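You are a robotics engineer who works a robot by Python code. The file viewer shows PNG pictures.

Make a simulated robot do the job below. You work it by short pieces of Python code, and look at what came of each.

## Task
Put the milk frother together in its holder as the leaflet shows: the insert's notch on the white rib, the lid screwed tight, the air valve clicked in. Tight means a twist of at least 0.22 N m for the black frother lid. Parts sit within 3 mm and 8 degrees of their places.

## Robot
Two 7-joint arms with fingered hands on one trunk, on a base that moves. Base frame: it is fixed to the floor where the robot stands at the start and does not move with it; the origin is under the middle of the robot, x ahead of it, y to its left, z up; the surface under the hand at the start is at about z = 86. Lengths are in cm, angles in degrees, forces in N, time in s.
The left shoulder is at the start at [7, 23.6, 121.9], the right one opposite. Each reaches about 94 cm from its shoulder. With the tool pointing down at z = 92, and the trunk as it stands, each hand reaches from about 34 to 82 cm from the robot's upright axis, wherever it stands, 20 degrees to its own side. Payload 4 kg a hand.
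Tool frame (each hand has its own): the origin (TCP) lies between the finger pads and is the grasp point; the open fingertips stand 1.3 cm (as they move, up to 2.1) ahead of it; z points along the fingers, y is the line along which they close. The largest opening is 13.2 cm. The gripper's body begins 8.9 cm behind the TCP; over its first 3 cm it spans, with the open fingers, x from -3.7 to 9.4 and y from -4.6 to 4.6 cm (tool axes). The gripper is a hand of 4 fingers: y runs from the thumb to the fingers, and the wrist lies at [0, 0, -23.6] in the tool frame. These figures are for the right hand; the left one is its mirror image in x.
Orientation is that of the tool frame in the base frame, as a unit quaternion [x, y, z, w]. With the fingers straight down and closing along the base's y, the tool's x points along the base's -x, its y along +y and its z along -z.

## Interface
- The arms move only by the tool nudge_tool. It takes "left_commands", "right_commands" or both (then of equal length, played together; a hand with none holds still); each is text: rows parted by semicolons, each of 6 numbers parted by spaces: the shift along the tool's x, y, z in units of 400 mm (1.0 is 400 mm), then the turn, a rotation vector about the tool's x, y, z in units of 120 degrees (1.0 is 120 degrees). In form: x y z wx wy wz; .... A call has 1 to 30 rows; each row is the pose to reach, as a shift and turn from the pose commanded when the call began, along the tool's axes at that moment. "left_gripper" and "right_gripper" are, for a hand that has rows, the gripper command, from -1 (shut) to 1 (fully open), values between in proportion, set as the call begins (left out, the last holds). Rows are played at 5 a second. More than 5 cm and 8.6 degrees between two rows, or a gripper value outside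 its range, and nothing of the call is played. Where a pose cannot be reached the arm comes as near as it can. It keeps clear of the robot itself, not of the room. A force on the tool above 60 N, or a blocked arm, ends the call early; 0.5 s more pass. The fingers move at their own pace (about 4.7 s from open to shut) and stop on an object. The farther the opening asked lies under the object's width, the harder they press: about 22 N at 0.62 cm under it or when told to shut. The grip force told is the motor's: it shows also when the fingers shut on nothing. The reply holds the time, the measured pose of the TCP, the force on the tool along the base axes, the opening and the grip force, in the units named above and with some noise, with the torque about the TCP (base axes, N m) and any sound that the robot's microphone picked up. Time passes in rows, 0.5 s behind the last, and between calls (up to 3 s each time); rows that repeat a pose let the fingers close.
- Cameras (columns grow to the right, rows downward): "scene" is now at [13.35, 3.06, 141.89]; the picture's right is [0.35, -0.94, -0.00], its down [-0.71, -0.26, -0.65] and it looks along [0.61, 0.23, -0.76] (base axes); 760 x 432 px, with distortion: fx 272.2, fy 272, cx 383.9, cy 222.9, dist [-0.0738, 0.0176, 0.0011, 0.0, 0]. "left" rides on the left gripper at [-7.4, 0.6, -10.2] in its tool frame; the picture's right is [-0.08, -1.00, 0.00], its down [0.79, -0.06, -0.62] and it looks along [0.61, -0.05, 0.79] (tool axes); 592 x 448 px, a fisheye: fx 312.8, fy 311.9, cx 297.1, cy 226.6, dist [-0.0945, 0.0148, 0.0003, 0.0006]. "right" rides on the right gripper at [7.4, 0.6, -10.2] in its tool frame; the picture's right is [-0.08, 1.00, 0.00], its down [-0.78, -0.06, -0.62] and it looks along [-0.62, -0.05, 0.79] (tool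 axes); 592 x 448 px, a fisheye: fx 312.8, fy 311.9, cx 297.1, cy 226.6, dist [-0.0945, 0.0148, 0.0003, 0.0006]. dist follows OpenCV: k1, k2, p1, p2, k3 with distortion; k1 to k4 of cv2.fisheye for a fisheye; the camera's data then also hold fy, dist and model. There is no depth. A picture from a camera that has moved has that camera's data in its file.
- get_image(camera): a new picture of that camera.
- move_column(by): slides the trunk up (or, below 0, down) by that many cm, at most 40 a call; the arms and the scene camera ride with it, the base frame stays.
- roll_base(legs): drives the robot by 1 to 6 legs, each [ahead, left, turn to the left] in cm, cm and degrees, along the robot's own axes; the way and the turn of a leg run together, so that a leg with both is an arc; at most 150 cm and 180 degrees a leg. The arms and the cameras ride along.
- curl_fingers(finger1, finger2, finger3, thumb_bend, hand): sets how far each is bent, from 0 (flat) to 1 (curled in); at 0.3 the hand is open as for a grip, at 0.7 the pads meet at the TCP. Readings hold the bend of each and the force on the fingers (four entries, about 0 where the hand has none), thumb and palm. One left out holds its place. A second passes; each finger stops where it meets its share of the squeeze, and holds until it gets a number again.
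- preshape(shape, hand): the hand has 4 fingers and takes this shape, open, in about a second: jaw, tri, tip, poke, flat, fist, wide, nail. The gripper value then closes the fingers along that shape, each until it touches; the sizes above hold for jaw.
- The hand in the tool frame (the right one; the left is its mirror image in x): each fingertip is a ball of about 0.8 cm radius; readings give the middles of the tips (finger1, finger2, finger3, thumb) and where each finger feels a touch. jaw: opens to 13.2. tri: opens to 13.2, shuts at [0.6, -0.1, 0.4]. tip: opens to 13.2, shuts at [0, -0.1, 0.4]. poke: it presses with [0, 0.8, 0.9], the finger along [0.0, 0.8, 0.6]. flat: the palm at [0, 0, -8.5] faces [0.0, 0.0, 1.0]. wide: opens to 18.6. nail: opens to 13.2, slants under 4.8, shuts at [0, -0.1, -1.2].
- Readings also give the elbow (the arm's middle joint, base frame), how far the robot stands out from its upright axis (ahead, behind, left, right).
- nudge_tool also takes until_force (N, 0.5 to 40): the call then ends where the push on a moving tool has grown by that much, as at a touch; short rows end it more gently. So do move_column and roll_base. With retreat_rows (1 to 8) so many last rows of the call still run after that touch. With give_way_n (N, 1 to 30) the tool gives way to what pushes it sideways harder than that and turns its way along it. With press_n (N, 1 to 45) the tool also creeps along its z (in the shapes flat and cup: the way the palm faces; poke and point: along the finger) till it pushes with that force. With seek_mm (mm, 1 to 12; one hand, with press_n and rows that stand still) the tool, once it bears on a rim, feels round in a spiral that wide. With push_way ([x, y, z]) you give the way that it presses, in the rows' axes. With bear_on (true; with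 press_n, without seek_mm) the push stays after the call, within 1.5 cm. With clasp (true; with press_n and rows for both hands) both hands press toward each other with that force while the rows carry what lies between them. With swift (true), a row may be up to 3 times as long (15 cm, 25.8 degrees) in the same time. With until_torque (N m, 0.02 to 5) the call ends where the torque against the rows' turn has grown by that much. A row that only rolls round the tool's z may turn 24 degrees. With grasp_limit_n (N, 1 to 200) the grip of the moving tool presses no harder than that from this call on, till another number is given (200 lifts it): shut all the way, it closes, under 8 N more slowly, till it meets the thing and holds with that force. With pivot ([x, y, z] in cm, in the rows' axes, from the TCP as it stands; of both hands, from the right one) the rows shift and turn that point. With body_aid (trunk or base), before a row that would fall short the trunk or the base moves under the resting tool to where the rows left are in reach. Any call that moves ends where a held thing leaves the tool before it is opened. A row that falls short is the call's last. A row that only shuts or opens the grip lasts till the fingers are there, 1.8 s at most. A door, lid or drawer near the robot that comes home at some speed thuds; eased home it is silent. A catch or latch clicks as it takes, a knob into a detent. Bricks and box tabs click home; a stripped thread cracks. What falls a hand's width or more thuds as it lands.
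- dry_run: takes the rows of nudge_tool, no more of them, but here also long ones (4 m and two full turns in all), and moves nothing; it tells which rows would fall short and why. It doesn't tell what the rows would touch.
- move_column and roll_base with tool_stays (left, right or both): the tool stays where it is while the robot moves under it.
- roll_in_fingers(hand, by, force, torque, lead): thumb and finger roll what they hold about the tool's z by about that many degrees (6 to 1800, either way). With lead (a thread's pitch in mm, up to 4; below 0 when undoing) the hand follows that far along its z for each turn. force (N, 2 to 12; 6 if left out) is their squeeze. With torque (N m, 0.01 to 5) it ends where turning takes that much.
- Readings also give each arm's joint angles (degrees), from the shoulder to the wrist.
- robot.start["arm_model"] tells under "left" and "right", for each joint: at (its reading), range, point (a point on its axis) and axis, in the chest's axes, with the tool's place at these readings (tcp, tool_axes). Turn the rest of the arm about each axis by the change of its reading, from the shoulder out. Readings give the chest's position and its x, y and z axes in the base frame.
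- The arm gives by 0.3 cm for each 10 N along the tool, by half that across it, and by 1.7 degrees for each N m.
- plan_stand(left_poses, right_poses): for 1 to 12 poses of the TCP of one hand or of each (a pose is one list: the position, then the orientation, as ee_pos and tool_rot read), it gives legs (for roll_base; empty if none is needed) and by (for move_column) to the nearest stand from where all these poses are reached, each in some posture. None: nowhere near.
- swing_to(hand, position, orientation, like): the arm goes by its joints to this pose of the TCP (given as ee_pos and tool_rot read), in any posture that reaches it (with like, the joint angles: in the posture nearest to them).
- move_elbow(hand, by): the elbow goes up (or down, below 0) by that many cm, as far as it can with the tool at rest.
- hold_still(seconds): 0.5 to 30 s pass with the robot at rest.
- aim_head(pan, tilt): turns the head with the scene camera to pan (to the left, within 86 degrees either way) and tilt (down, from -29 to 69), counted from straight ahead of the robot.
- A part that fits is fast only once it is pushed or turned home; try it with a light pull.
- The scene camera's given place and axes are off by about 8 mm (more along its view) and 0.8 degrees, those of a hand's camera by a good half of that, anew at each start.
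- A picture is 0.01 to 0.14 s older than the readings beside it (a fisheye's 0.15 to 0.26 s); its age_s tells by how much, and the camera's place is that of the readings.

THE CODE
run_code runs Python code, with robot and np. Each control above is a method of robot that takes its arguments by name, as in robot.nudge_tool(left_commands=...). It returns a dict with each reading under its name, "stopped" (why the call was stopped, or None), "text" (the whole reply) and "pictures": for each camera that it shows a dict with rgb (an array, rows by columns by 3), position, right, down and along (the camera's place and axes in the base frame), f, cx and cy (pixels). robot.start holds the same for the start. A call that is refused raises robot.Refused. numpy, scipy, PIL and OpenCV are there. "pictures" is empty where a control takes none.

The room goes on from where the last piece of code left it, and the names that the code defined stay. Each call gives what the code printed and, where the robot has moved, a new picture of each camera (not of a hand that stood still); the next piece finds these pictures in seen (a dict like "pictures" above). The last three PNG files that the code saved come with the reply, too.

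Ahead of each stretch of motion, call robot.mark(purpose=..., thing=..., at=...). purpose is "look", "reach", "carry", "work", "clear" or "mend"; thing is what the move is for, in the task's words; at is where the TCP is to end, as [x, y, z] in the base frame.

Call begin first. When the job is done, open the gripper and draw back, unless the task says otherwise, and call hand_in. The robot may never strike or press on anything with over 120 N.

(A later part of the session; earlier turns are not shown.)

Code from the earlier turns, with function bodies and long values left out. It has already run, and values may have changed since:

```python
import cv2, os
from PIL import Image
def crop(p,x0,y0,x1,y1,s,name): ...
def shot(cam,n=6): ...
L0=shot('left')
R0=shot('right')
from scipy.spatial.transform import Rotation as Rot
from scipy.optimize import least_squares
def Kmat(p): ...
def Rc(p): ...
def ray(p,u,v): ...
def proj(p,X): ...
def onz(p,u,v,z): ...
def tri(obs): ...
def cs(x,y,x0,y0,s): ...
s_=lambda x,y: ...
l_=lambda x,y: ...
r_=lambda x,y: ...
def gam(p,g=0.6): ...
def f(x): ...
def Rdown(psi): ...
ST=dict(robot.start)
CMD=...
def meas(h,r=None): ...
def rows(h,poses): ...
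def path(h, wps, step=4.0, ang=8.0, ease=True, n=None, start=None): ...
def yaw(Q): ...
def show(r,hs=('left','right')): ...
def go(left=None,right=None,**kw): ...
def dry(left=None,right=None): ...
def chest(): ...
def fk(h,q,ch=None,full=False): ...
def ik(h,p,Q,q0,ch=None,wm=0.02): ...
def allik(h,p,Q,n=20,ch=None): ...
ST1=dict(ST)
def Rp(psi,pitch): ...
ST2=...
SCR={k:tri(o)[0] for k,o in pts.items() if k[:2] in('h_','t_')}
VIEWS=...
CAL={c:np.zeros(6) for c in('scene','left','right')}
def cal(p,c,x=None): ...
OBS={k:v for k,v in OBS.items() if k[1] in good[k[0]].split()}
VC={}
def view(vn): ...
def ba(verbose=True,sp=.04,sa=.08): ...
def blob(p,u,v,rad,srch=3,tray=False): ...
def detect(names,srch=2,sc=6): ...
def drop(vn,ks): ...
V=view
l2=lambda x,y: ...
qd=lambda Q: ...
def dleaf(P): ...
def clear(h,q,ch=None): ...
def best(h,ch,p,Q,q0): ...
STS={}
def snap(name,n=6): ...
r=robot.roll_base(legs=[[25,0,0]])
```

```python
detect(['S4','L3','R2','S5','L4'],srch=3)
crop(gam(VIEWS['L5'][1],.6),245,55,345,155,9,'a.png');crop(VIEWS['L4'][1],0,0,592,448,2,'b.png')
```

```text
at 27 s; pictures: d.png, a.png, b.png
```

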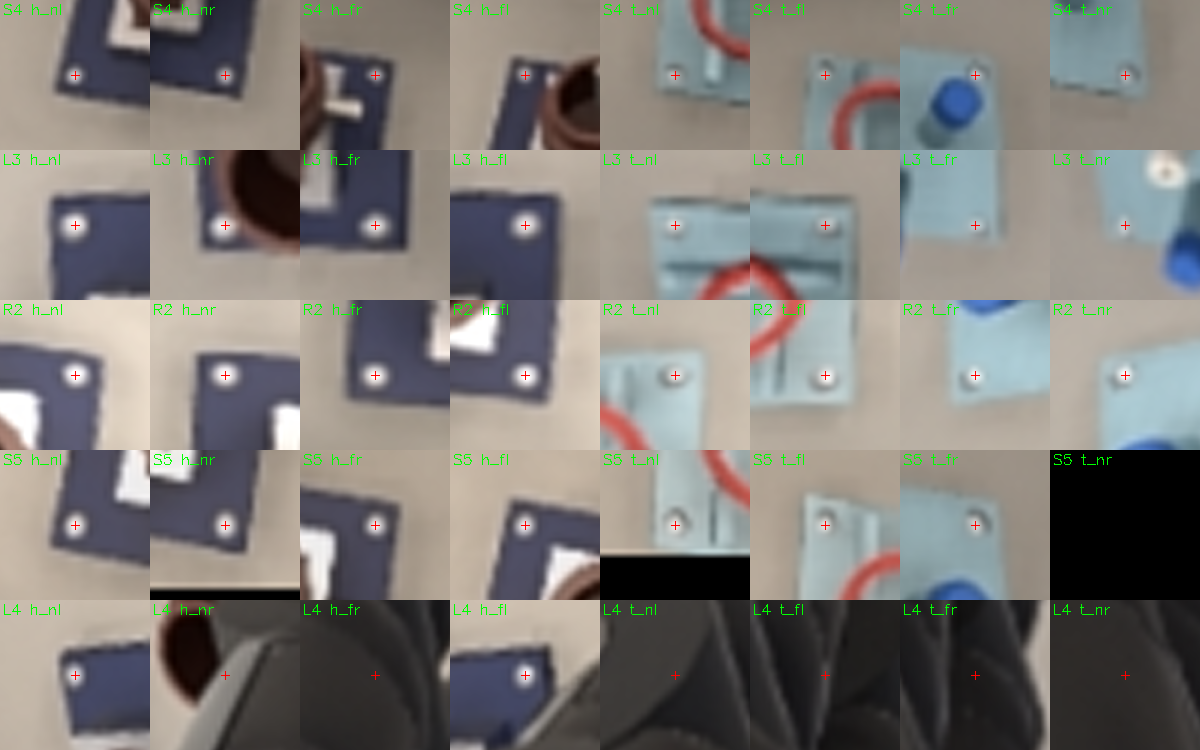

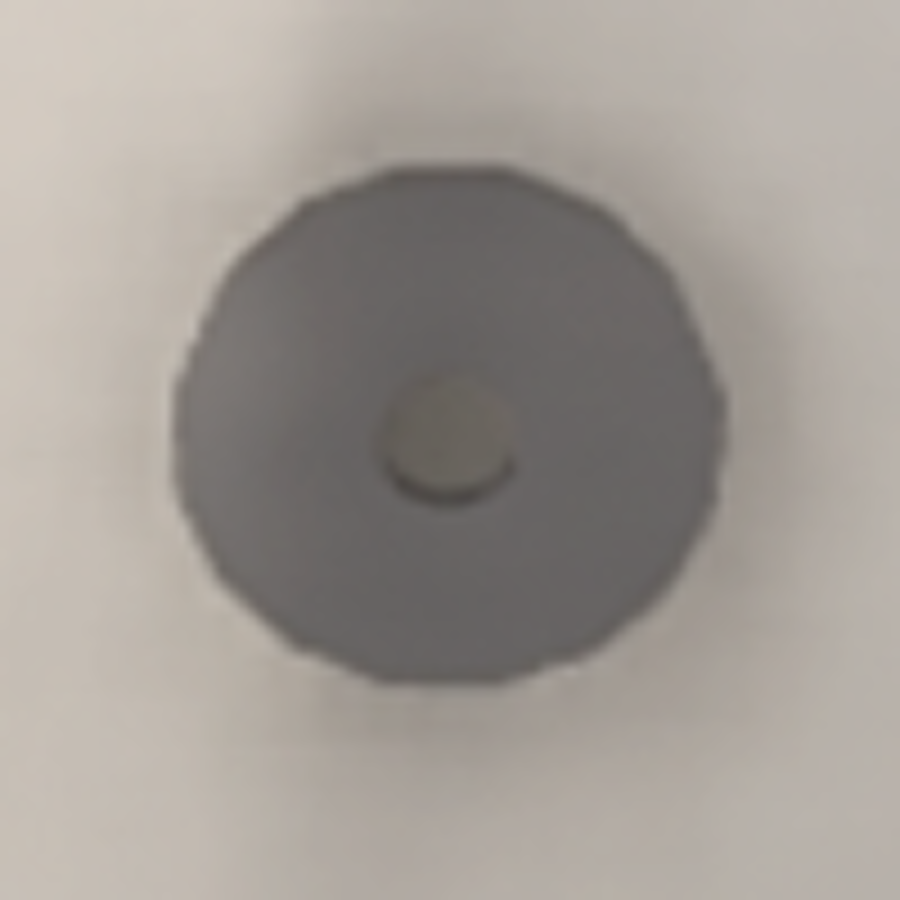

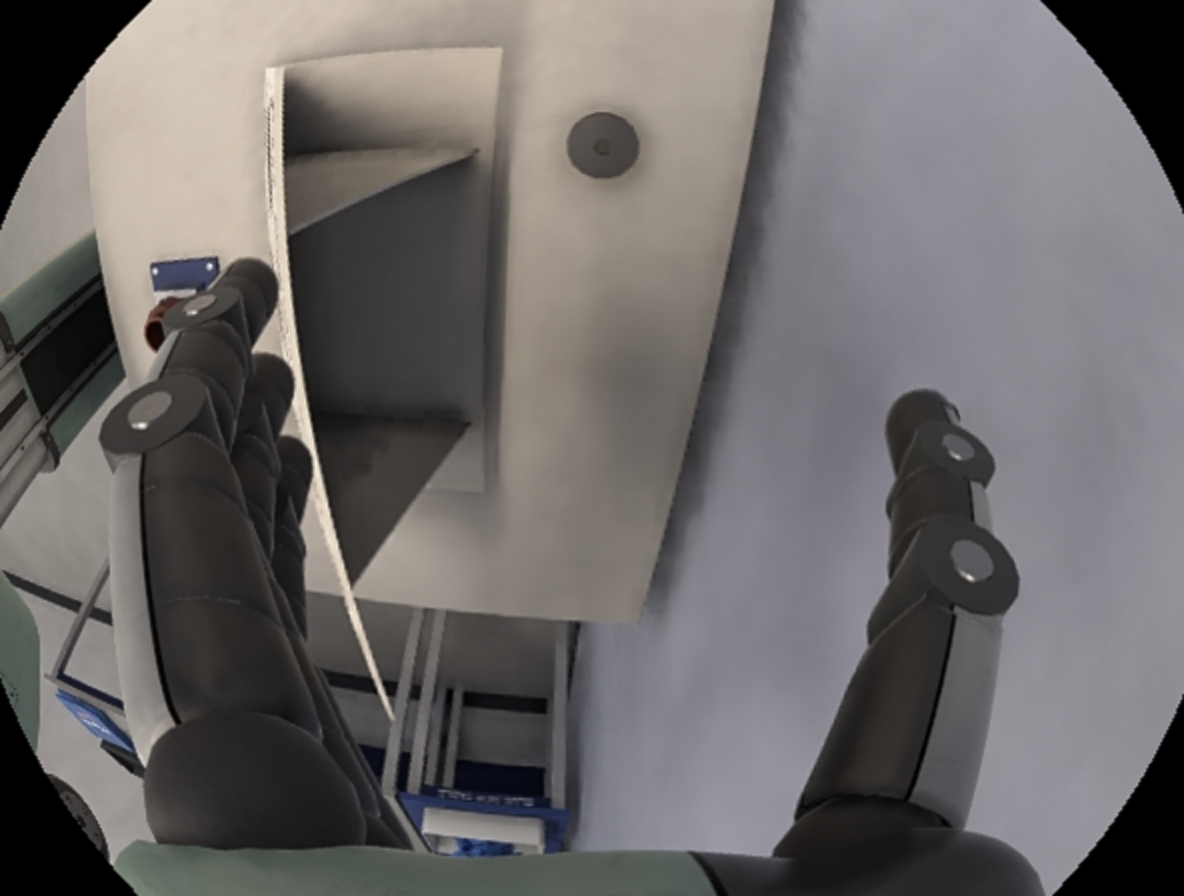

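```python
from scipy.ndimage import map_coordinates, gaussian_filter1d
drop('S4','t_fr');drop('L3','h_nr');drop('L4','h_nr h_fr t_nl t_fl t_fr t_nr')
def samp(im,pts): return np.stack([map_coordinates(im[:,:,c].astype(np.float32),[pts[...,1],pts[...,0]],order=1,mode='nearest') for c in range(3)],-1)
def edges(im,P,N,w,sign=0):
    t=np.arange(-w-2,w+2.01,.1);v=samp(im,P[:,None]+t[None,:,None]*N[:,None]);g=gaussian_filter1d(v,7,axis=1,order=1)*10
    g=np.linalg.norm(g,axis=2) if sign==0 else sign*g.sum(2)/1.73
    g[:,np.abs(t)>w]=-1;i=g.argmax(1);return P+t[i][:,None]*N,g.max(1)
def radial(im,c,r,w,a0=0,a1=360,n=48,sign=0):
    a=np.radians(np.linspace(a0,a1,n,endpoint=False));N=np.stack([np.cos(a),np.sin(a)],1);return edges(im,np.array(c)+r*N,N,w,sign)
def circ(c,r,n=90,Q=np.eye(3)):
    a=np.linspace(0,2*np.pi,n,endpoint=False);return np.array(c)+r*np.stack([np.cos(a),np.sin(a),0*a],1)@Q.T
AA=np.linspace(0,2*np.pi,180,endpoint=False);DIRS=np.stack([np.cos(AA),np.sin(AA)],1)
def hulld(uv,E): return ((E@DIRS.T)-(uv@DIRS.T).max(0)).max(1)
def overlay(im,x0,y0,x1,y1,s,curves=(),dots=(),name=None,g=1):
    c=cv2.resize(np.ascontiguousarray((255*(im[y0:y1,x0:x1]/255.)**g).astype(np.uint8)),None,fx=s,fy=s,interpolation=cv2.INTER_CUBIC)
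    T=lambda P:np.round(((np.atleast_2d(P)-[x0,y0]+.5)*s-.5)*8).astype(np.int32)
    cols=[(0,255,0),(255,255,0),(0,255,255),(255,0,255),(255,128,0)]
    for i,P in enumerate(curves): cv2.polylines(c,[T(P)],True,cols[i%5],1,cv2.LINE_AA,3)
    for P in dots:
        for q in T(P): cv2.circle(c,tuple(int(v) for v in q),14,(255,0,0),-1,cv2.LINE_AA,3)
    if name: Image.fromarray(c).save(name)
    return c
TIPS=[]
spec=[('L3',0,(123,145),16,-130,30),('L3',1,(133,191),14,-90,40),('L3',2,(143,231),13,-80,30),('L3',3,(461,212),17,160,290),
('L5',0,(186,143),19,-100,70),('L5',1,(192,194),17,-100,60),('L5',2,(197,236),15,-80,50),('L5',3,(409,207),18,130,260),
('R1',0,(482,147),16,150,300),('R1',1,(471,194),14,150,270),('R1',2,(460,235),13,150,260),('R3',3,(138,215),17,-110,20)]
tl=[]
for vn,i,c,rr,a0,a1 in spec:
    im=VIEWS[vn][1]['rgb'];E,g=radial(im,c,rr,5,a0,a1,14,1);TIPS.append((vn,i,E))
    tl.append(overlay(im,c[0]-30,c[1]-30,c[0]+30,c[1]+30,5,dots=[E],g=.6))
Image.fromarray(np.vstack([np.hstack(tl[i:i+4]) for i in(0,4,8)])).save('a.png')
ba(False)
def tipres(C,rad):
    out=[]
    for vn,i,E in TIPS:
        c,p=VIEWS[vn];q=cal(p,c,C[c]);P,Q=meas(c,STS[vn]);X=P+Q@np.array(STS[vn][c+'_fingertips'][i])-q['position']
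        D=TRAY[vn,i]@Rc(q).T;out.append(np.linalg.norm(np.cross(D,X),axis=1)-rad[int(i==3)])
    return out
TRAY={(vn,i):np.array([ray(VIEWS[vn][1],*e) for e in E])@Rc(VIEWS[vn][1]) for vn,i,E in TIPS}
for (vn,i,E),e in zip(TIPS,tipres(CAL,[.8,.9])): print(vn,i,e.round(2))
```

```text
scene [0.68  0.288 0.421 0.094 0.34  0.403] +- [0.254 0.297 0.199 0.227 0.201 0.13 ]
left [-0.148  0.306  0.509 -0.448  0.309  0.44 ] +- [0.097 0.192 0.167 0.131 0.096 0.095]
right [-0.172  0.107  0.651 -0.094 -0.311 -0.251] +- [0.13  0.215 0.219 0.263 0.124 0.116]
Traceback (most recent call last):
  File "code24", line 41, in <module>
    for (vn,i,E),e in zip(TIPS,tipres(CAL,[.8,.9])): print(vn,i,e.round(2))
                               ~~~~~~^^^^^^^^^^^^^
  File "code24", line 37, in tipres
    c,p=VIEWS[vn];q=cal(p,c,C[c]);P,Q=meas(c,STS[vn]);X=P+Q@np.array(STS[vn][c+'_fingertips'][i])-q['position']
                                             ~~~^^^^
KeyError: 'R1'
at 27 s; pictures: a.png
```

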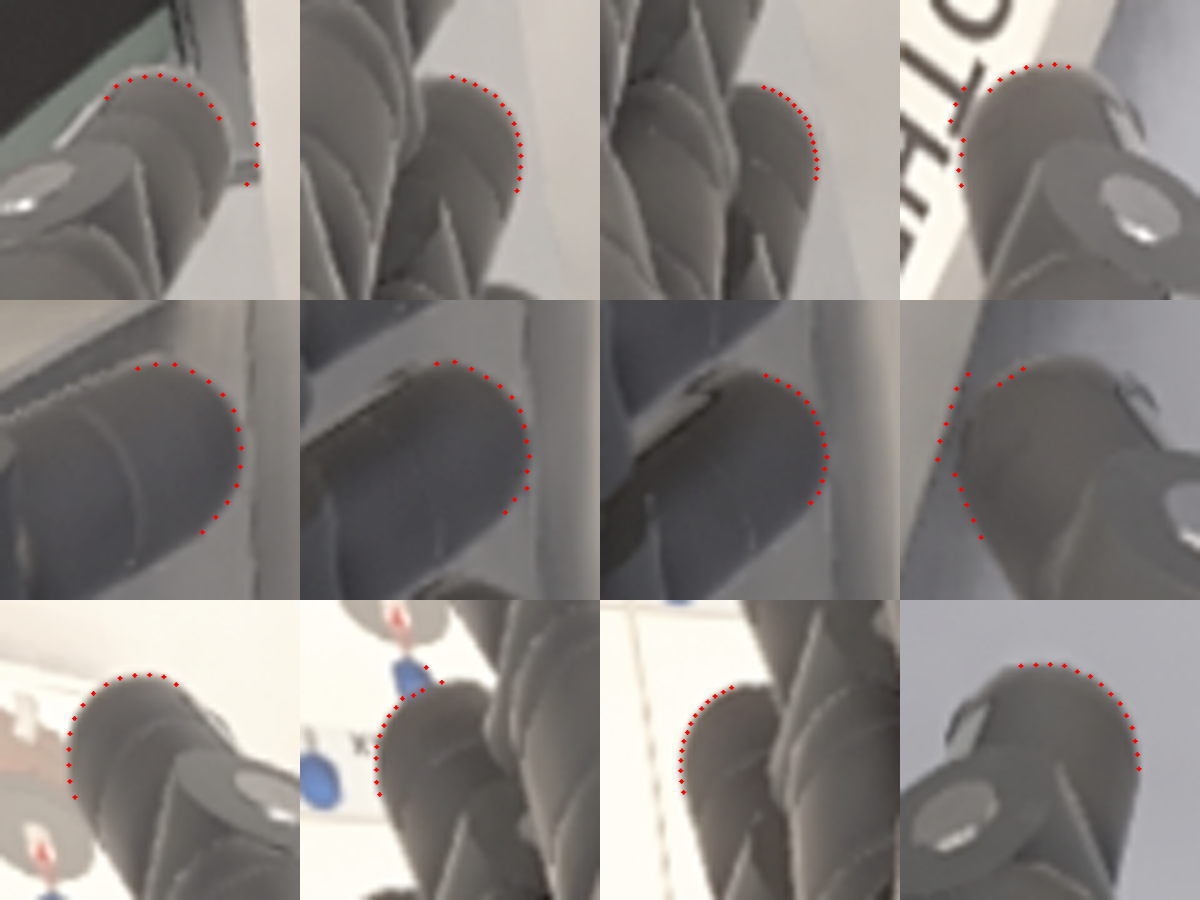

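```python
STS.update(R1=ST1,L1=ST1,S3=ST1,L2=ST2,L0=robot.start,R0=robot.start)
MNT={}
for c in('left','right'):
    ps=[];rs=[]
    for vn,(cc,p) in VIEWS.items():
        if cc==c:
            P,Q=meas(c,STS[vn]);ps.append(Q.T@(p['position']-P));rs.append(Q.T@Rc(p))
    MNT[c]=(np.mean(ps,0),Rot.from_matrix(rs).mean().as_matrix());print(c,np.array(ps),MNT[c][1])
def toolcam(c,x=None):
    p=dict(L0 if c=='left' else R0);p['position']=MNT[c][0];p['right'],p['down'],p['along']=MNT[c][1].T;return cal(p,c,x)
spec=[('L2',0,(123,145),16,-130,30),('L2',1,(133,191),14,-90,40),('L2',2,(143,231),13,-80,30),('L1',3,(461,212),17,160,290),
('L5',0,(186,143),19,-60,70),('L5',1,(192,194),17,-70,60),('L5',2,(197,236),15,-70,50),
('R1',0,(482,147),16,150,300),('R3',1,(471,194),14,150,270),('R3',2,(460,235),13,150,260),('R3',3,(138,215),17,-110,20)]
TIPS=[]
def nomtip(c,i,w):
    sx=1 if c=='right' else -1
    return np.array([[2.3*sx,w/2+.8,.5],[0,w/2+.8,.5],[-2.3*sx,w/2+.8,.5],[0,-w/2-.94,.42]][i])
for vn,i,c,rr,a0,a1 in spec:
    cc,p=VIEWS[vn];E,g=radial(p['rgb'],c,rr,5,a0,a1,14,1)
    TIPS.append((cc,i,nomtip(cc,i,STS[vn][cc+'_width']),np.array([ray(p,*e) for e in E])@Rc(p)))
def tipres(C,rad):
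    out=[]
    for c,i,X,D in TIPS:
        q=toolcam(c,C[c]);out.append(np.linalg.norm(np.cross(D@Rc(q).T,X-q['position']),axis=1)-rad[int(i==3)])
    return out
for t,e in zip(TIPS,tipres(CAL,[.8,.94])): print(t[:2],e.round(2))
```

```text
left [[ -7.37    0.62  -10.245]
 [ -7.341   0.585 -10.196]
 [ -7.375   0.318 -10.157]
 [ -7.497   0.588 -10.34 ]
 [ -7.275   0.711 -10.141]
 [ -7.28    0.635 -10.141]] [[-0.077  0.785  0.614]
 [-0.997 -0.06  -0.047]
 [ 0.    -0.616  0.788]]
right [[  7.51    0.55  -10.196]
 [  7.22    0.789 -10.139]
 [  7.371   0.639 -10.347]
 [  7.449   0.645 -10.161]] [[-0.076 -0.785 -0.615]
 [ 0.997 -0.061 -0.046]
 [-0.001 -0.617  0.787]]
('left', 0) [-0.08 -0.07 -0.07 -0.1  -0.11 -0.13 -0.14 -0.14 -0.13 -0.12 -0.11 -0.1
 -0.08 -0.06]
('left', 1) [-0.12 -0.14 -0.15 -0.15 -0.14 -0.14 -0.13 -0.13 -0.12 -0.11 -0.11 -0.1
 -0.08 -0.05]
('left', 2) [-0.14 -0.14 -0.14 -0.15 -0.15 -0.15 -0.14 -0.14 -0.13 -0.12 -0.12 -0.11
 -0.09 -0.06]
('left', 3) [ 0.02 -0.   -0.04 -0.07 -0.09 -0.11 -0.12 -0.16 -0.16 -0.18 -0.18 -0.19
 -0.17 -0.15]
('left', 0) [-0.18 -0.19 -0.19 -0.17 -0.18 -0.18 -0.16 -0.15 -0.12 -0.11 -0.09 -0.08
 -0.06 -0.03]
('left', 1) [-0.18 -0.2  -0.2  -0.19 -0.19 -0.2  -0.2  -0.19 -0.16 -0.15 -0.13 -0.12
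 -0.11 -0.08]
('left', 2) [-0.18 -0.19 -0.2  -0.21 -0.22 -0.23 -0.22 -0.22 -0.19 -0.18 -0.16 -0.14
 -0.12 -0.11]
('right', 0) [-0.26 -0.27 -0.28 -0.27 -0.23 -0.19 -0.16 -0.11 -0.07 -0.02  0.02  0.06
  0.11  0.11]
('right', 1) [-0.22 -0.23 -0.24 -0.24 -0.22 -0.22 -0.2  -0.18 -0.16 -0.14 -0.12 -0.08
 -0.06 -0.02]
('right', 2) [-0.19 -0.22 -0.23 -0.24 -0.24 -0.23 -0.23 -0.21 -0.2  -0.18 -0.16 -0.13
 -0.12 -0.09]
('right', 3) [ 0.   -0.02 -0.02 -0.01 -0.03 -0.01 -0.02 -0.02 -0.   -0.01 -0.   -0.01
 -0.    0.01]
at 27 s; pictures: none, as the robot has not moved
```

```python
rr=[robot.get_image(camera='left') for i in range(4)]
print(rr[0]['text'],rr[0].keys());print([r_['pictures']['left']['position'] for r_ in rr],VIEWS['L5'][1]['position'])
MNT['left']=(np.array([-7.4,.6,-10.2]),MNT['left'][1]);MNT['right']=(np.array([7.4,.6,-10.2]),MNT['right'][1])
def toolpose(vn):
    c,p=VIEWS[vn];Q=Rot.from_matrix(Rc(p)@MNT[c][1].T).as_matrix();return p['position']-Q@MNT[c][0],Q
print(toolpose('L5'),meas('left'),CMD['left'][0])
LE={}
for vn in('L2','L4','L5','R3'):
    q=view(vn);c=proj(q,[86.2,35.5,86.7])[0];rr_=np.linalg.norm(proj(q,circ([86.2,35.5,86.7],2.6))-c,axis=1).mean()
    for it in range(2):
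        E,g=radial(q['rgb'],c,rr_,5 if it==0 else 3,sign=1);c=E.mean(0)
    LE[vn]=E
def lidres(x,vw): return np.concatenate([hulld(proj(vw(vn),np.r_[circ([x[0],x[1],x[2]],x[4],40),circ([x[0],x[1],x[2]+x[3]],x[4],40)]),E) for vn,E in LE.items()])
s=least_squares(lambda x:np.r_[lidres(x,view)],[86.2,35.5,85.9,1.3,2.55],loss='soft_l1',f_scale=.3);print(s.x,s.fun.reshape(4,-1).std(1))
s=least_squares(lambda x:np.r_[lidres(np.r_[x[:2],85.9,x[2:]],view)],[86.2,35.5,1.3,2.55],loss='soft_l1',f_scale=.3);print(s.x,s.fun.reshape(4,-1).std(1))
for vn,E in LE.items(): print(vn,onz(view(vn),*E.mean(0),86.6))
for k in SCR: print(k,SCR[k])
for v in VC: print(v,VC[v])
```

```text
taken dict_keys(['stopped', 'text', 'taken', 'pictures'])
[array([ 86.35,  42.95, 112.85]), array([ 86.35,  42.95, 112.85]), array([ 86.35,  42.95, 112.85]), array([ 86.35,  42.95, 112.85])] [ 86.35  42.95 112.85]
(array([ 86.313,  35.504, 102.666]), array([[-0.085, -0.996, -0.001],
       [-0.996,  0.085, -0.002],
       [ 0.002,  0.   , -1.   ]])) (array([ 86.36,  35.6 , 102.74]), array([[-0.083, -0.997, -0.002],
       [-0.997,  0.083, -0.004],
       [ 0.004,  0.001, -1.   ]])) [ 86.   35.6 103. ]
[86.033 35.429 86.302  1.444  2.527] [0.126 0.86  0.6   1.058]
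[86.042 35.412  1.928  2.486] [0.273 0.902 0.591 1.116]
L2 [86.15  35.337 86.6  ]
L4 [85.958 35.337 86.6  ]
L5 [86.126 35.296 86.6  ]
R3 [85.989 35.644 86.6  ]
h_nl [43.541 29.96  86.794]
h_nr [42.543 21.668 86.793]
h_fr [49.846 20.791 86.793]
h_fl [50.829 29.085 86.794]
t_nl [41.968 12.564 86.556]
t_fl [48.236 11.817 86.56 ]
t_fr [46.198 -5.392 86.559]
t_nr [39.92  -4.633 86.558]
S0 [-0.003  0.001 -0.004 -0.013 -0.011  0.016]
S2 [-0.     0.     0.002  0.005 -0.004  0.003]
S3 [-0.005 -0.001  0.001  0.005 -0.022  0.013]
L0 [-0.019  0.008  0.001 -0.022 -0.059  0.   ]
L1 [ 0.009  0.003 -0.    -0.002  0.011  0.011]
L2 [ 0.005 -0.005  0.001  0.02   0.016 -0.015]
R0 [ 0.022  0.021  0.013 -0.074  0.034  0.054]
R1 [-0.022 -0.008 -0.018  0.052 -0.035 -0.085]
S4 [ 0.     0.005 -0.006 -0.034  0.008  0.012]
L3 [-0.019  0.014 -0.01  -0.042 -0.06  -0.054]
R2 [-0.002 -0.012  0.008  0.016 -0.006  0.018]
S5 [ 0.011 -0.005  0.008  0.039  0.034 -0.04 ]
L4 [ 0.022 -0.016  0.011  0.036  0.113  0.072]
at 27 s; pictures: none, as the robot has not moved
```

```python
EX=np.array([.68,.85,86.05,35.35,86.2,1.4,2.52])
def ba(verbose=True,sp=.05,sa=.08):
    global EX
    ks=list(SCR);vs=[v for v in VIEWS if any(o[0]==v for o in OBS) or v in LE];cams=list(CAL)
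    x0=np.r_[np.concatenate([CAL[c] for c in cams]),np.concatenate([SCR[k] for k in ks]),np.concatenate([VC.get(v,np.zeros(6)) for v in vs]),EX]
    ob={v:([ks.index(k) for (w,k) in OBS if w==v],np.array([OBS[w,k] for (w,k) in OBS if w==v])) for v in vs}
    def un(x): return x[:18].reshape(3,6),x[18:18+3*len(ks)].reshape(-1,3),x[18+3*len(ks):-7].reshape(-1,6),x[-7:]
    cache={}
    def f(x,pr=False):
        C,X,W,ex=un(x);out=[]
        for i,v in enumerate(vs):
            c,p=VIEWS[v];key=(v,C[cams.index(c)].tobytes(),W[i].tobytes(),X.tobytes(),ex.tobytes() if v in LE else 0)
            if key not in cache or pr:
                q=cal(cal(p,c,C[cams.index(c)]),c,W[i]);o=[W[i]/np.r_[[sp]*3,[sa]*3]]
                if ob[v][0]:
                    e=proj(q,X[ob[v][0]])-ob[v][1];o.append(e.ravel()/.3)
                    if pr: print(v,'rms %.2f'%np.sqrt((e**2).mean()),'max',ks[ob[v][0][np.abs(e).max(1).argmax()]],np.abs(e).max().round(2),W[i])
                if v in LE: o.append(hulld(proj(q,np.r_[circ(ex[2:5],ex[6],40),circ(ex[2:5]+[0,0,ex[5]],ex[6],40)]),LE[v])/1.2)
                cache[key]=np.concatenate(o)
            out.append(cache[key])
        out.append(C[0]/np.r_[.6,.6,1,.7,.7,.7]);out+= [C[i]/np.r_[.35,.35,.5,.5,.5,.5] for i in(1,2)]
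        key=(C.tobytes(),ex[:2].tobytes())
        if key not in cache: cache[key]=np.concatenate(tipres(dict(zip(cams,C)),ex[:2]))/.25
        out.append(cache[key])
        for g in('h_','t_'):
            z=X[[i for i,k in enumerate(ks) if k.startswith(g)],2];out.append((z-z.mean())/.01)
        return np.concatenate(out)
    s=least_squares(f,x0,loss='soft_l1',f_scale=2,max_nfev=15);C,X,W,EX=un(s.x)
    sd=np.sqrt(np.diag(np.linalg.pinv(s.jac.T@s.jac)));Cs,Xs,_,es=un(sd)
    for i,c in enumerate(cams): CAL[c]=C[i];print(c,C[i],'+-',Cs[i])
    for i,k in enumerate(ks): SCR[k]=X[i]; (verbose and print(k,X[i],Xs[i]))
    for i,v in enumerate(vs): VC[v]=W[i]
    print('EX',EX,es);f(s.x,verbose)
ba()
for t,e in zip(TIPS,tipres(CAL,EX[:2])): print(t[:2],e.round(2))
print(VC['L5'],onz(cal(VIEWS['L5'][1],'left'),*LE['L5'].mean(0),EX[4]+.7))
```

```text
scene [0.727 0.285 0.434 0.098 0.343 0.406] +- [0.252 0.271 0.151 0.229 0.201 0.128]
left [-0.072  0.31   0.506 -0.402  0.269  0.389] +- [0.058 0.058 0.086 0.091 0.086 0.075]
right [-0.242  0.171  0.724 -0.105 -0.308 -0.239] +- [0.078 0.078 0.104 0.141 0.111 0.102]
h_nl [43.595 29.926 86.737] [0.054 0.054 0.115]
h_nr [42.597 21.626 86.735] [0.058 0.058 0.115]
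h_fr [49.907 20.749 86.736] [0.057 0.058 0.115]
h_fl [50.89  29.052 86.737] [0.053 0.053 0.115]
t_nl [42.024 12.513 86.489] [0.064 0.065 0.119]
t_fl [48.298 11.765 86.493] [0.063 0.064 0.119]
t_fr [46.262 -5.457 86.491] [0.079 0.089 0.119]
t_nr [39.977 -4.698 86.491] [0.081 0.092 0.12 ]
EX [ 0.698  0.836 86.041 35.428 86.345  1.327  2.544] [0.049 0.067 0.061 0.072 0.24  0.218 0.027]
S0 rms 0.13 max t_nl 0.25 [-0.001  0.004 -0.006 -0.018 -0.001  0.012]
S2 rms 0.09 max h_nr 0.14 [ 0.001  0.008 -0.003 -0.022  0.005  0.01 ]
S3 rms 0.05 max t_fl 0.1 [-0.009 -0.003  0.003  0.01  -0.027  0.012]
L0 rms 0.07 max t_fr 0.12 [-0.023  0.001 -0.003 -0.001 -0.048  0.009]
L1 rms 0.09 max t_nl 0.18 [ 0.001 -0.002 -0.008  0.009  0.013  0.011]
L2 rms 0.10 max h_fl 0.15 [ 0.004  0.004  0.026  0.005 -0.011 -0.016]
R0 rms 0.11 max t_fl 0.24 [ 0.03   0.016  0.011 -0.035  0.038  0.033]
R1 rms 0.09 max t_nl 0.19 [-0.021 -0.024 -0.034  0.078 -0.008 -0.076]
S4 rms 0.06 max h_fl 0.11 [-0.001  0.006 -0.008 -0.024  0.003  0.011]
L3 rms 0.10 max t_fr 0.24 [-0.014  0.031 -0.003 -0.063 -0.02  -0.04 ]
R2 rms 0.06 max t_nr 0.11 [ 0.004 -0.025  0.003  0.045  0.01   0.021]
S5 rms 0.08 max h_fl 0.15 [ 0.016 -0.013  0.015  0.059  0.024 -0.042]
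L4 rms 0.08 max h_fl 0.12 [ 0.092 -0.01   0.001  0.018  0.181  0.084]
('left', 0) [0.04 0.07 0.07 0.05 0.05 0.02 0.02 0.02 0.02 0.02 0.03 0.02 0.04 0.05]
('left', 1) [ 0.03  0.01  0.   -0.    0.01  0.01  0.02  0.01  0.02  0.02  0.02  0.02
  0.04  0.05]
('left', 2) [ 0.    0.    0.01  0.   -0.   -0.    0.01  0.01  0.01  0.01  0.01  0.02
  0.03  0.05]
('left', 3) [ 0.06  0.04  0.   -0.01 -0.02 -0.03 -0.03 -0.06 -0.05 -0.05 -0.04 -0.04
 -0.01  0.02]
('left', 0) [-0.02 -0.03 -0.03 -0.01 -0.02 -0.03 -0.02 -0.02 -0.    0.    0.01  0.01
  0.02  0.05]
('left', 1) [-0.03 -0.04 -0.04 -0.03 -0.04 -0.05 -0.06 -0.05 -0.03 -0.02 -0.02 -0.01
 -0.01  0.01]
('left', 2) [-0.03 -0.03 -0.04 -0.05 -0.07 -0.08 -0.07 -0.07 -0.06 -0.05 -0.04 -0.03
 -0.02 -0.01]
('right', 0) [-0.01 -0.01 -0.03 -0.04 -0.02 -0.01 -0.01  0.    0.01  0.03  0.05  0.07
  0.1   0.09]
('right', 1) [ 0.04  0.03  0.01 -0.    0.01 -0.01 -0.01 -0.01 -0.01 -0.01 -0.02 -0.01
 -0.    0.01]
('right', 2) [ 0.07  0.04  0.03  0.01  0.   -0.   -0.01 -0.02 -0.02 -0.03 -0.03 -0.02
 -0.02 -0.02]
('right', 3) [ 0.07  0.04  0.02  0.02 -0.01  0.   -0.01 -0.01  0.01 -0.    0.01  0.01
  0.02  0.04]
[-0.066 -0.001 -0.013  0.007 -0.065 -0.026] [86.177 35.437 87.045]
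at 27 s; pictures: none, as the robot has not moved
```

```python
CMD['left']=toolpose('L5')
go(left=path('left',[([86.1,35.45,90.3],Rdown(85))],step=2.5),left_gripper=0.05)
print(clear('left',ST['left_joint angles']),ST['chest position']);snap('L6');print(toolpose('L6'))
q=view('L6');c=proj(q,[86.1,35.4,87])[0]
overlay(q['rgb'],140,70,460,300,4,[proj(q,circ([86.1,35.43,z],2.54)) for z in(86.15,87.67)],name='a.png',g=.6);
```

```text
t 29.0 stopped: None
left pos [86.06 35.51 90.44] yaw 85.2 z [-0.002 -0.004 -1.   ] F [-0.7, -0.7, 0.4] T [0.03, 0.03, 0.01] w 6.9 g 0.1 
   ff [0.0, 0.1, 0.1, 0.0, 0.0, 0.0] tips [[-2.22, 4.2, 0.47], [0.0, 4.25, 0.51], [2.35, 4.24, 0.49], [-0.02, -4.34, 0.3]] J [96.2, 13.9, -127.3, 73.2, -56.7, 15.5, -33.2]
   left joints allow a turn about the tool's z of : [150.0, -220.0]
[ 9.368  7.262  6.908 12.165] [25.61, 22.09, 134.1]
(array([86.158, 35.383, 90.457]), array([[-0.086, -0.996,  0.002],
       [-0.996,  0.086, -0.002],
       [ 0.002, -0.002, -1.   ]]))
at 29 s; pictures: scene, left, a.png
```

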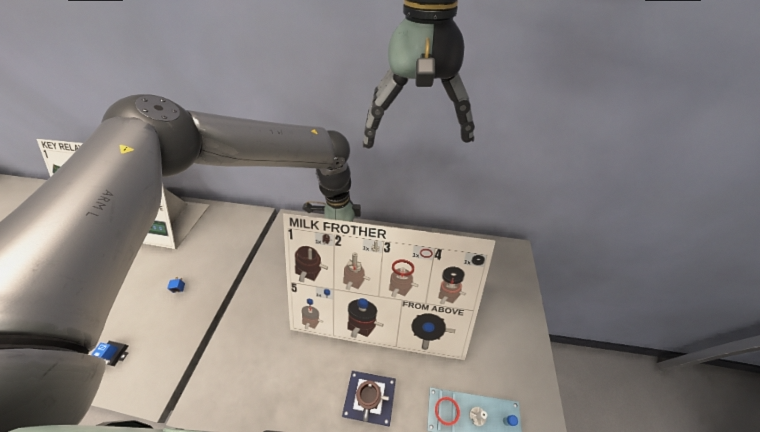

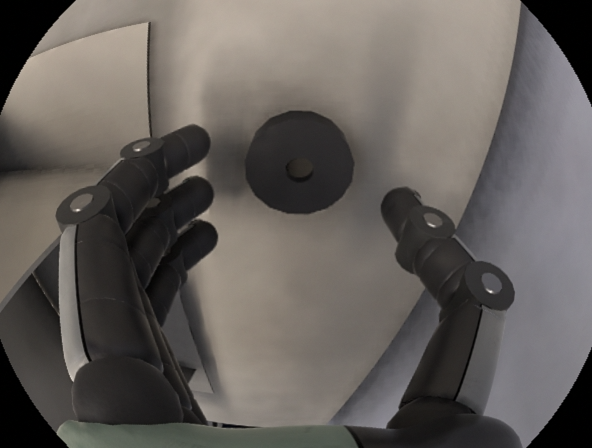

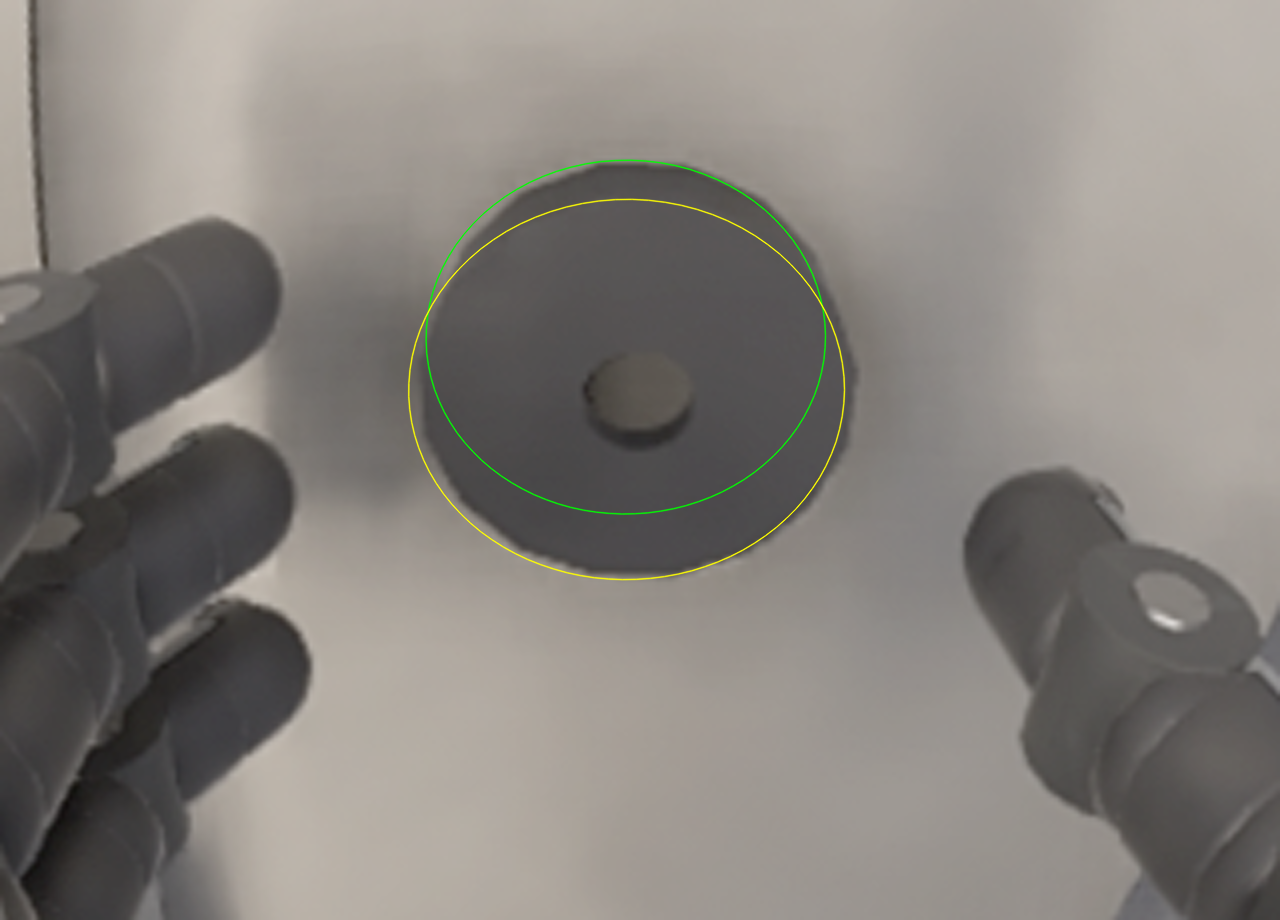

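```python
Q=Rdown(85)
r=go(left=[([86.18,35.5,z],Q) for z in(89.6,88.9,88.3,87.9,87.65,87.5)],until_force=3)
if not r['stopped']:
    r=go(left=[CMD['left']]*2,left_gripper=-1,grasp_limit_n=14)
snap('L7');print(toolpose('L7'),clear('left',ST['left_joint angles']))
q=view('L7');overlay(q['rgb'],140,70,460,300,4,[proj(q,circ([86.24,35.43,z],2.54)) for z in(86.15,87.67)],name='a.png',g=.6);
```

```text
t 30.7 stopped: None
left pos [86.09 35.45 87.66] yaw 85.2 z [-0.002 -0.004 -1.   ] F [-0.3, -0.5, 0.6] T [0.0, 0.0, 0.01] w 6.9 g 0.0 
   ff [0.0, 0.1, 0.0, 0.1, 0.1, 0.1] tips [[-2.22, 4.2, 0.47], [0.0, 4.25, 0.51], [2.35, 4.24, 0.49], [-0.02, -4.34, 0.3]] J [93.0, 12.8, -128.1, 70.1, -54.9, 14.6, -34.1]
   left joints allow a turn about the tool's z of : [150.0, -230.0]
t 33.4 stopped: None
left pos [86.06 35.47 87.67] yaw 85.2 z [-0.002 -0.004 -1.   ] F [-0.7, -0.4, 0.1] T [0.02, -0.03, 0.03] w 3.99 g 13.9 
   ff [5.6, 4.1, 4.8, 0.0, 13.6, 0.0] tips [[-2.3, 2.18, 0.51], [-0.02, 3.17, 0.49], [2.34, 1.97, 0.49], [0.0, -3.18, 0.26]] J [93.1, 12.9, -128.1, 70.3, -54.9, 14.5, -34.0]
   left_mean force : [0.06, 0.09, 0.02]
   left_touch : [[-1.9, 1.82, 0.46], [0.01, 2.53, 0.5], [1.81, 1.81, 0.5], [-0.02, -2.46, 0.33]]
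   right_mean force : [0.11, -0.16, -0.09]
   left joints allow a turn about the tool's z of : [150.0, -230.0]
(array([86.104, 35.476, 87.637]), array([[-0.085, -0.996,  0.001],
       [-0.996,  0.085, -0.001],
       [ 0.001, -0.001, -1.   ]])) [ 7.387  6.761  6.982 13.589]
at 33 s; pictures: scene, left, a.png
```

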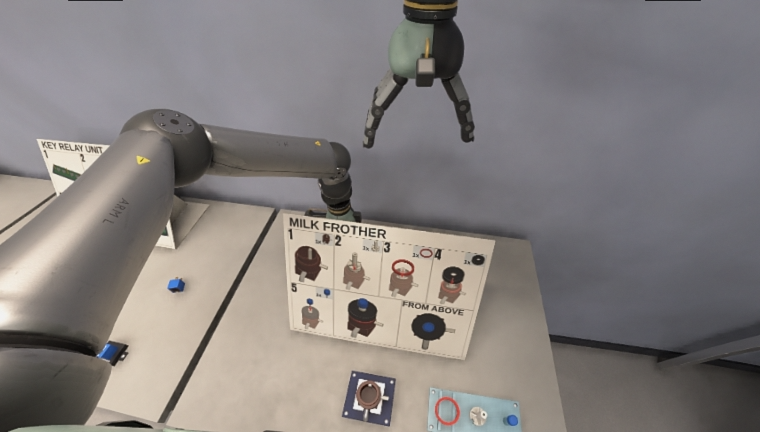

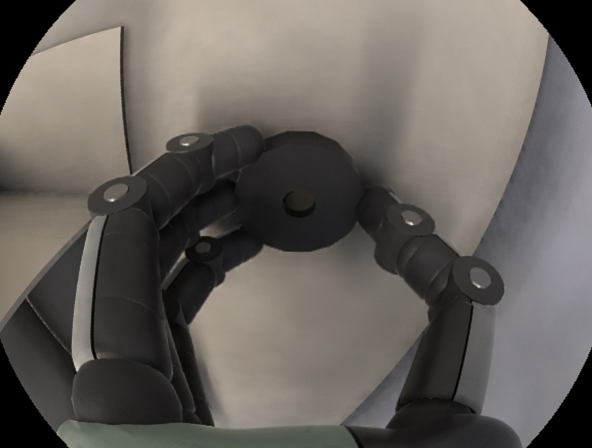

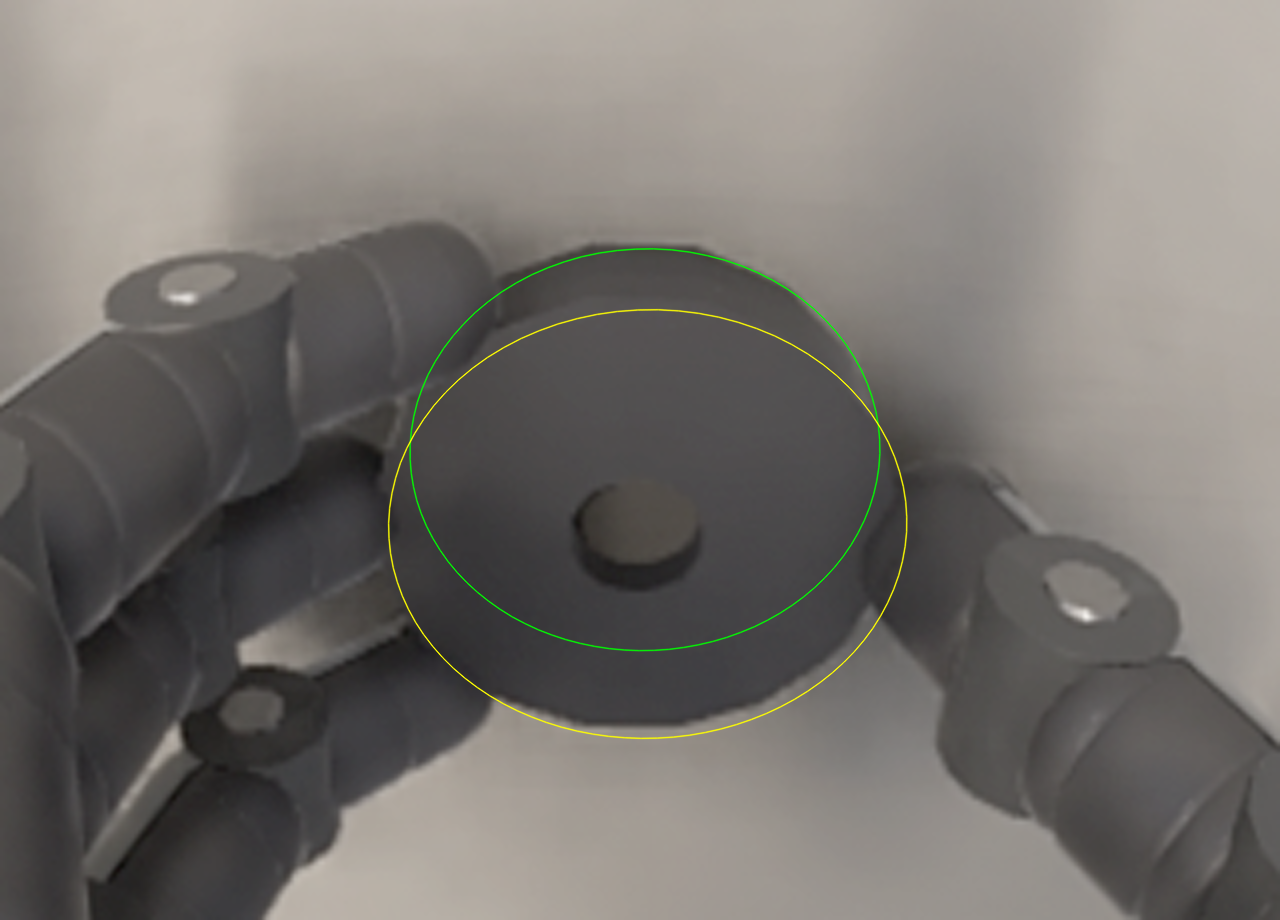

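```python
robot.mark(purpose="carry",thing="black frother lid",at=[49,43,97])
pl=path('left',[([86.18,35.5,95],Rdown(85)),([85.5,36,119],Rdown(85))],step=3.2)
r=go(left=pl);print(clear('left',ST['left_joint angles']))
if not r['stopped'] and r['left_ee_pos'][2]>117.5 and r['left_width']>3.5:
    r=robot.roll_base(legs=[[-25,0,0]]);ST.update(r);show(r);print(r['chest position'])
    snap('L8');snap('R4');CMD['left']=toolpose('L8');CMD['right']=toolpose('R4');print(CMD)
```

```text
t 36.1 stopped: None
left pos [ 85.6   36.2  119.28] yaw 85.2 z [-0.002 -0.004 -1.   ] F [-0.6, -0.4, 0.6] T [0.01, 0.0, -0.04] w 3.92 g 14.1 
   ff [5.4, 4.1, 4.8, 0.0, 13.4, 0.0] tips [[-2.3, 2.18, 0.51], [-0.02, 3.17, 0.49], [2.34, 1.97, 0.49], [0.0, -3.18, 0.26]] J [128.0, 15.2, -126.3, 79.7, -72.6, 40.0, -36.1]
   left_touch : [[-1.93, 1.75, 0.48], [-0.02, 2.55, 0.56], [1.72, 1.8, 0.54], [0.04, -2.51, 0.29]]
   left joints allow a turn about the tool's z of : [150.0, -210.0]
[33.269 28.195 14.845 18.333]
t 38.5 stopped: None
left pos [ 59.94  36.   119.27] yaw 84.9 z [ 0.001 -0.001 -1.   ] F [0.7, 0.1, 0.4] T [-0.02, 0.0, -0.02] w 3.92 g 14.1 
   ff [5.5, 4.0, 4.7, 0.0, 13.6, 0.0] tips [[-2.3, 2.18, 0.51], [-0.02, 3.17, 0.49], [2.34, 1.97, 0.49], [0.0, -3.18, 0.26]] J [127.9, 15.1, -126.3, 79.6, -72.6, 39.9, -36.2]
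right pos [ 50.85  18.22 130.84] yaw 0.0 z [-0.002 -0.002 -1.   ] F [0.1, -0.3, -0.6] T [0.02, 0.0, 0.03] w 13.2 g 0.0 
   ff [0.0, 0.0, 0.0, 0.0, 0.1, 0.0] tips [[2.28, 7.38, 0.5], [-0.01, 7.39, 0.45], [-2.35, 7.47, 0.49], [-0.03, -7.47, 0.44]] J [139.1, 8.5, -112.8, 83.9, -83.9, 49.2, 67.9]
   left_touch : [[-1.84, 1.82, 0.53], [0.02, 2.51, 0.5], [1.85, 1.77, 0.53], [-0.01, -2.62, 0.29]]
[0.03, 22.09, 133.89]
{'left': (array([ 59.985,  35.878, 119.223]), array([[-0.088, -0.996,  0.003],
       [-0.996,  0.088, -0.002],
       [ 0.002, -0.003, -1.   ]])), 'right': (array([ 50.939,  18.177, 130.944]), array([[-1.   ,  0.002, -0.001],
       [ 0.002,  1.   , -0.002],
       [ 0.001, -0.002, -1.   ]]))}
at 39 s; pictures: scene, right, left
```

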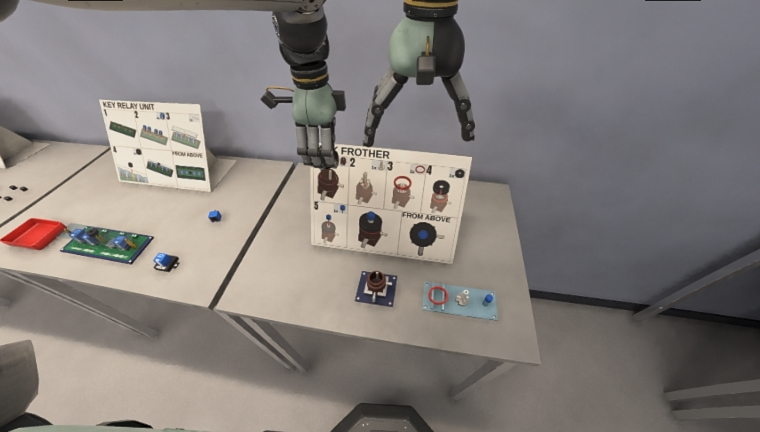

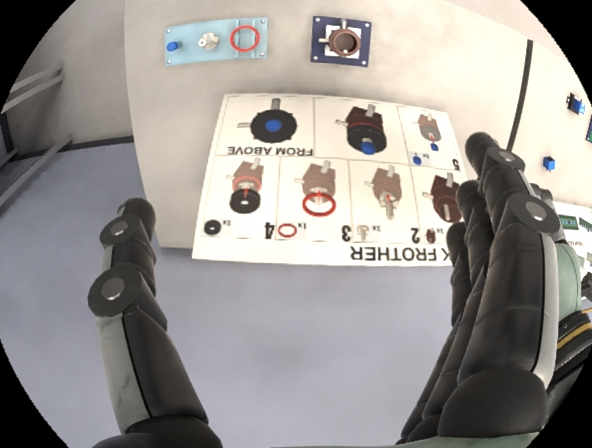

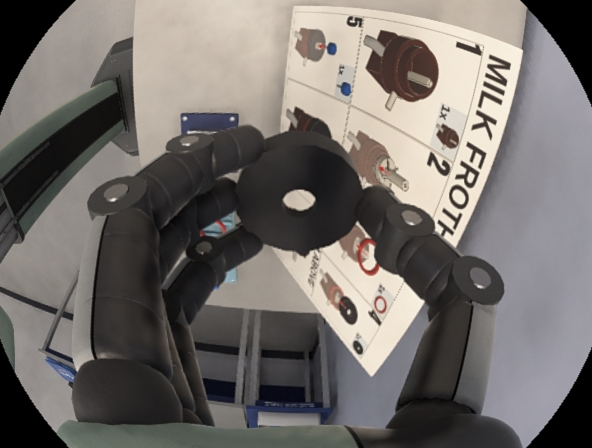

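```python
s_=lambda x,y:(V('S0'),*cs(x,y,300,210,6)); l_=lambda x,y:(V('L0'),*cs(x,y,240,0,5)); r_=lambda x,y:(V('R0'),*cs(x,y,260,0,5)); r1=lambda x,y:(V('R1'),*cs(x,y,120,0,5.5))
pts={'ins_top':[s_(785,383),l_(1176,461),r_(479,123),r1(287,260)],
'valve':[s_(945,471),l_(1302,524),r_(212,101),r1(90,298)],
'ring':[s_(616,371),l_(922,344),r_(684,162),r1(593,219)],
'rib':[s_(257,119),l_(339,121),r_(1240,381),r1(1314,312)],
'bodytop':[s_(241,144),l_(324,176),r_(1249,338),r1(1316,254)],
'notch':[l_(1064,438),r1(394,200)]}
for k,o in pts.items(): print(k,*tri(o))
print(np.mean([SCR[k] for k in SCR if k[0]=='h'],0))
ch=(np.array([0.1,22.1,121.9]),np.eye(3))
for h,p,psi in(('left',[49,44,97],85),('left',[46.7,25.3,94],85),('left',[46.7,25.3,94],250),('right',[44,3,92],-40),('right',[46.7,25.3,95],175)):
    for c_ in(ch,None):
        q0=np.array(ST[h+'_joint angles']);q0[6]=(psi-120) if h=='left' else 85-psi
        q,e,m=ik(h,np.array(p,float),Rdown(psi),q0,c_);print(h,p,psi,q.round(),round(e,2),fk(h,q,c_,True)[2][3].round())
```

```text
ins_top [44.134  3.007 91.581] [array([ 0.1, -0. ]), array([-0., -0.]), array([-0., -0.]), array([ 0. , -0.1])]
valve [43.443 -3.081 90.196] [array([ 0.3, -0. ]), array([0.1, 0.2]), array([0.1, 0.2]), array([ 0.4, -0.3])]
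ring [44.905  9.247 87.582] [array([-0.2,  0.1]), array([ 0.1, -0.1]), array([0., 0.]), array([-0.2,  0. ])]
rib [48.273 25.16  92.267] [array([-0.2, -0.2]), array([-0.2, -0. ]), array([-0.2,  0.1]), array([-0.4, -0.3])]
bodytop [46.894 25.289 92.327] [array([-0.6, -0.3]), array([0.5, 0.1]), array([-0.6,  0.2]), array([-0.1, -0.3])]
notch [43.258  4.354 87.594] [array([-0.1,  0.2]), array([-0.1,  0.2])]
[46.747 25.338 86.736]
left [49, 44, 97] 85 [ 124.   39. -125.  113.  -69.   19.  -26.] 0.0 [ 31.  65. 137.]
left [49, 44, 97] 85 [ 104.   40. -120.  108.  -67.    4.  -29.] 0.0 [ 35.  66. 139.]
left [46.7, 25.3, 94] 85 [ 117.   13. -118.  107.  -62.   19.   -2.] 0.0 [ 38.  50. 136.]
left [46.7, 25.3, 94] 85 [  99.   12. -118.  101.  -63.    4.   -7.] 0.0 [ 41.  50. 138.]
left [46.7, 25.3, 94] 250 [ 114.   14. -114.  107.  -67.   17.  161.] 0.0 [ 39.  51. 135.]
left [46.7, 25.3, 94] 250 [  96.   13. -114.  100.  -67.    2.  156.] 0.0 [ 41.  51. 136.]
right [44, 3, 92] -40 [ 117.   39. -122.  122.  -67.   10.  120.] 0.0 [ 33. -21. 134.]
right [44, 3, 92] -40 [  96.   39. -118.  114.  -66.   -6.  113.] 0.0 [ 36. -21. 135.]
right [46.7, 25.3, 95] 175 [ 118.    3. -116.  100.  -61.   23.  -79.] 0.0 [ 38.  -0. 137.]
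right [46.7, 25.3, 95] 175 [ 100.    2. -117.   93.  -63.    8.  -84.] 0.0 [ 41.   0. 139.]
at 39 s; pictures: none, as the robot has not moved
```

```python
pl=path('left',[([52,43,107],Rdown(85)),([48.5,44,97],Rdown(85))],step=2.5)
pr=path('right',[([44.6,4,106],Rdown(-50)),([44.13,3.0,96],Rdown(-57))],step=3.2,ang=6);print(len(pl),len(pr))
d=dry(left=pl,right=pr)
if 'short' not in d['text']:
    robot.mark(purpose="reach",thing="insert",at=[44.1,3.0,91.5])
    r=robot.preshape(shape='tip',hand='right');ST.update(r)
    go(left=pl,right=pr,right_gripper=-0.55)
    for nme in('S9','L9','R9'): snap(nme)
    print(toolpose('L9'),toolpose('R9'))
```

```text
12 14
every row is in reach
left fingertips at the last pose, as now bent (base frame): [[46.7, 46.6, 96.5], [45.6, 44.4, 96.5], [46.4, 42.0, 96.5], [51.9, 43.8, 96.7]]
right fingertips at the last pose, as now bent (base frame): [[48.9, 8.9, 95.4], [50.2, 7.0, 95.4], [51.4, 5.1, 95.4], [37.7, -1.1, 95.5]]
t 43.4 stopped: None
left pos [48.76 44.07 96.96] yaw 84.9 z [-0.001 -0.001 -1.   ] F [0.1, 0.1, -0.8] T [-0.01, 0.03, -0.01] w 3.92 g 14.0 
   ff [5.4, 4.3, 5.2, 0.0, 14.1, 0.0] tips [[-2.3, 2.18, 0.51], [-0.02, 3.17, 0.49], [2.34, 1.97, 0.49], [0.0, -3.18, 0.26]] J [107.8, 39.0, -125.2, 110.4, -63.0, 4.8, -26.8]
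right pos [44.07  2.85 95.97] yaw -56.9 z [ 0.004 -0.002 -1.   ] F [0.9, -0.4, 0.4] T [0.05, -0.02, 0.02] w 2.99 g 0.0 
   ff [0.1, 0.1, 0.1, 0.0, 0.0, 0.1] tips [[2.26, 10.25, -1.35], [0.02, 2.28, 0.49], [-2.3, 10.28, -1.26], [-0.01, -2.44, 0.26]] J [106.8, 37.5, -125.1, 119.2, -62.1, -0.3, 134.5]
   left_touch : [[-1.88, 1.83, 0.48], [0.0, 2.48, 0.5], [1.84, 1.79, 0.54], [0.0, -2.65, 0.31]]
   left joints allow a turn about the tool's z of : [150.0, -200.0]
   right joints allow a turn about the tool's z of : [40.0, -310.0]
(array([48.726, 44.066, 96.917]), array([[-0.088, -0.996,  0.   ],
       [-0.996,  0.088, -0.001],
       [ 0.001, -0.   , -1.   ]])) (array([44.045,  3.051, 96.037]), array([[-0.545,  0.838,  0.003],
       [ 0.838,  0.545, -0.001],
       [-0.002,  0.002, -1.   ]]))
at 43 s; pictures: scene, right, left
```

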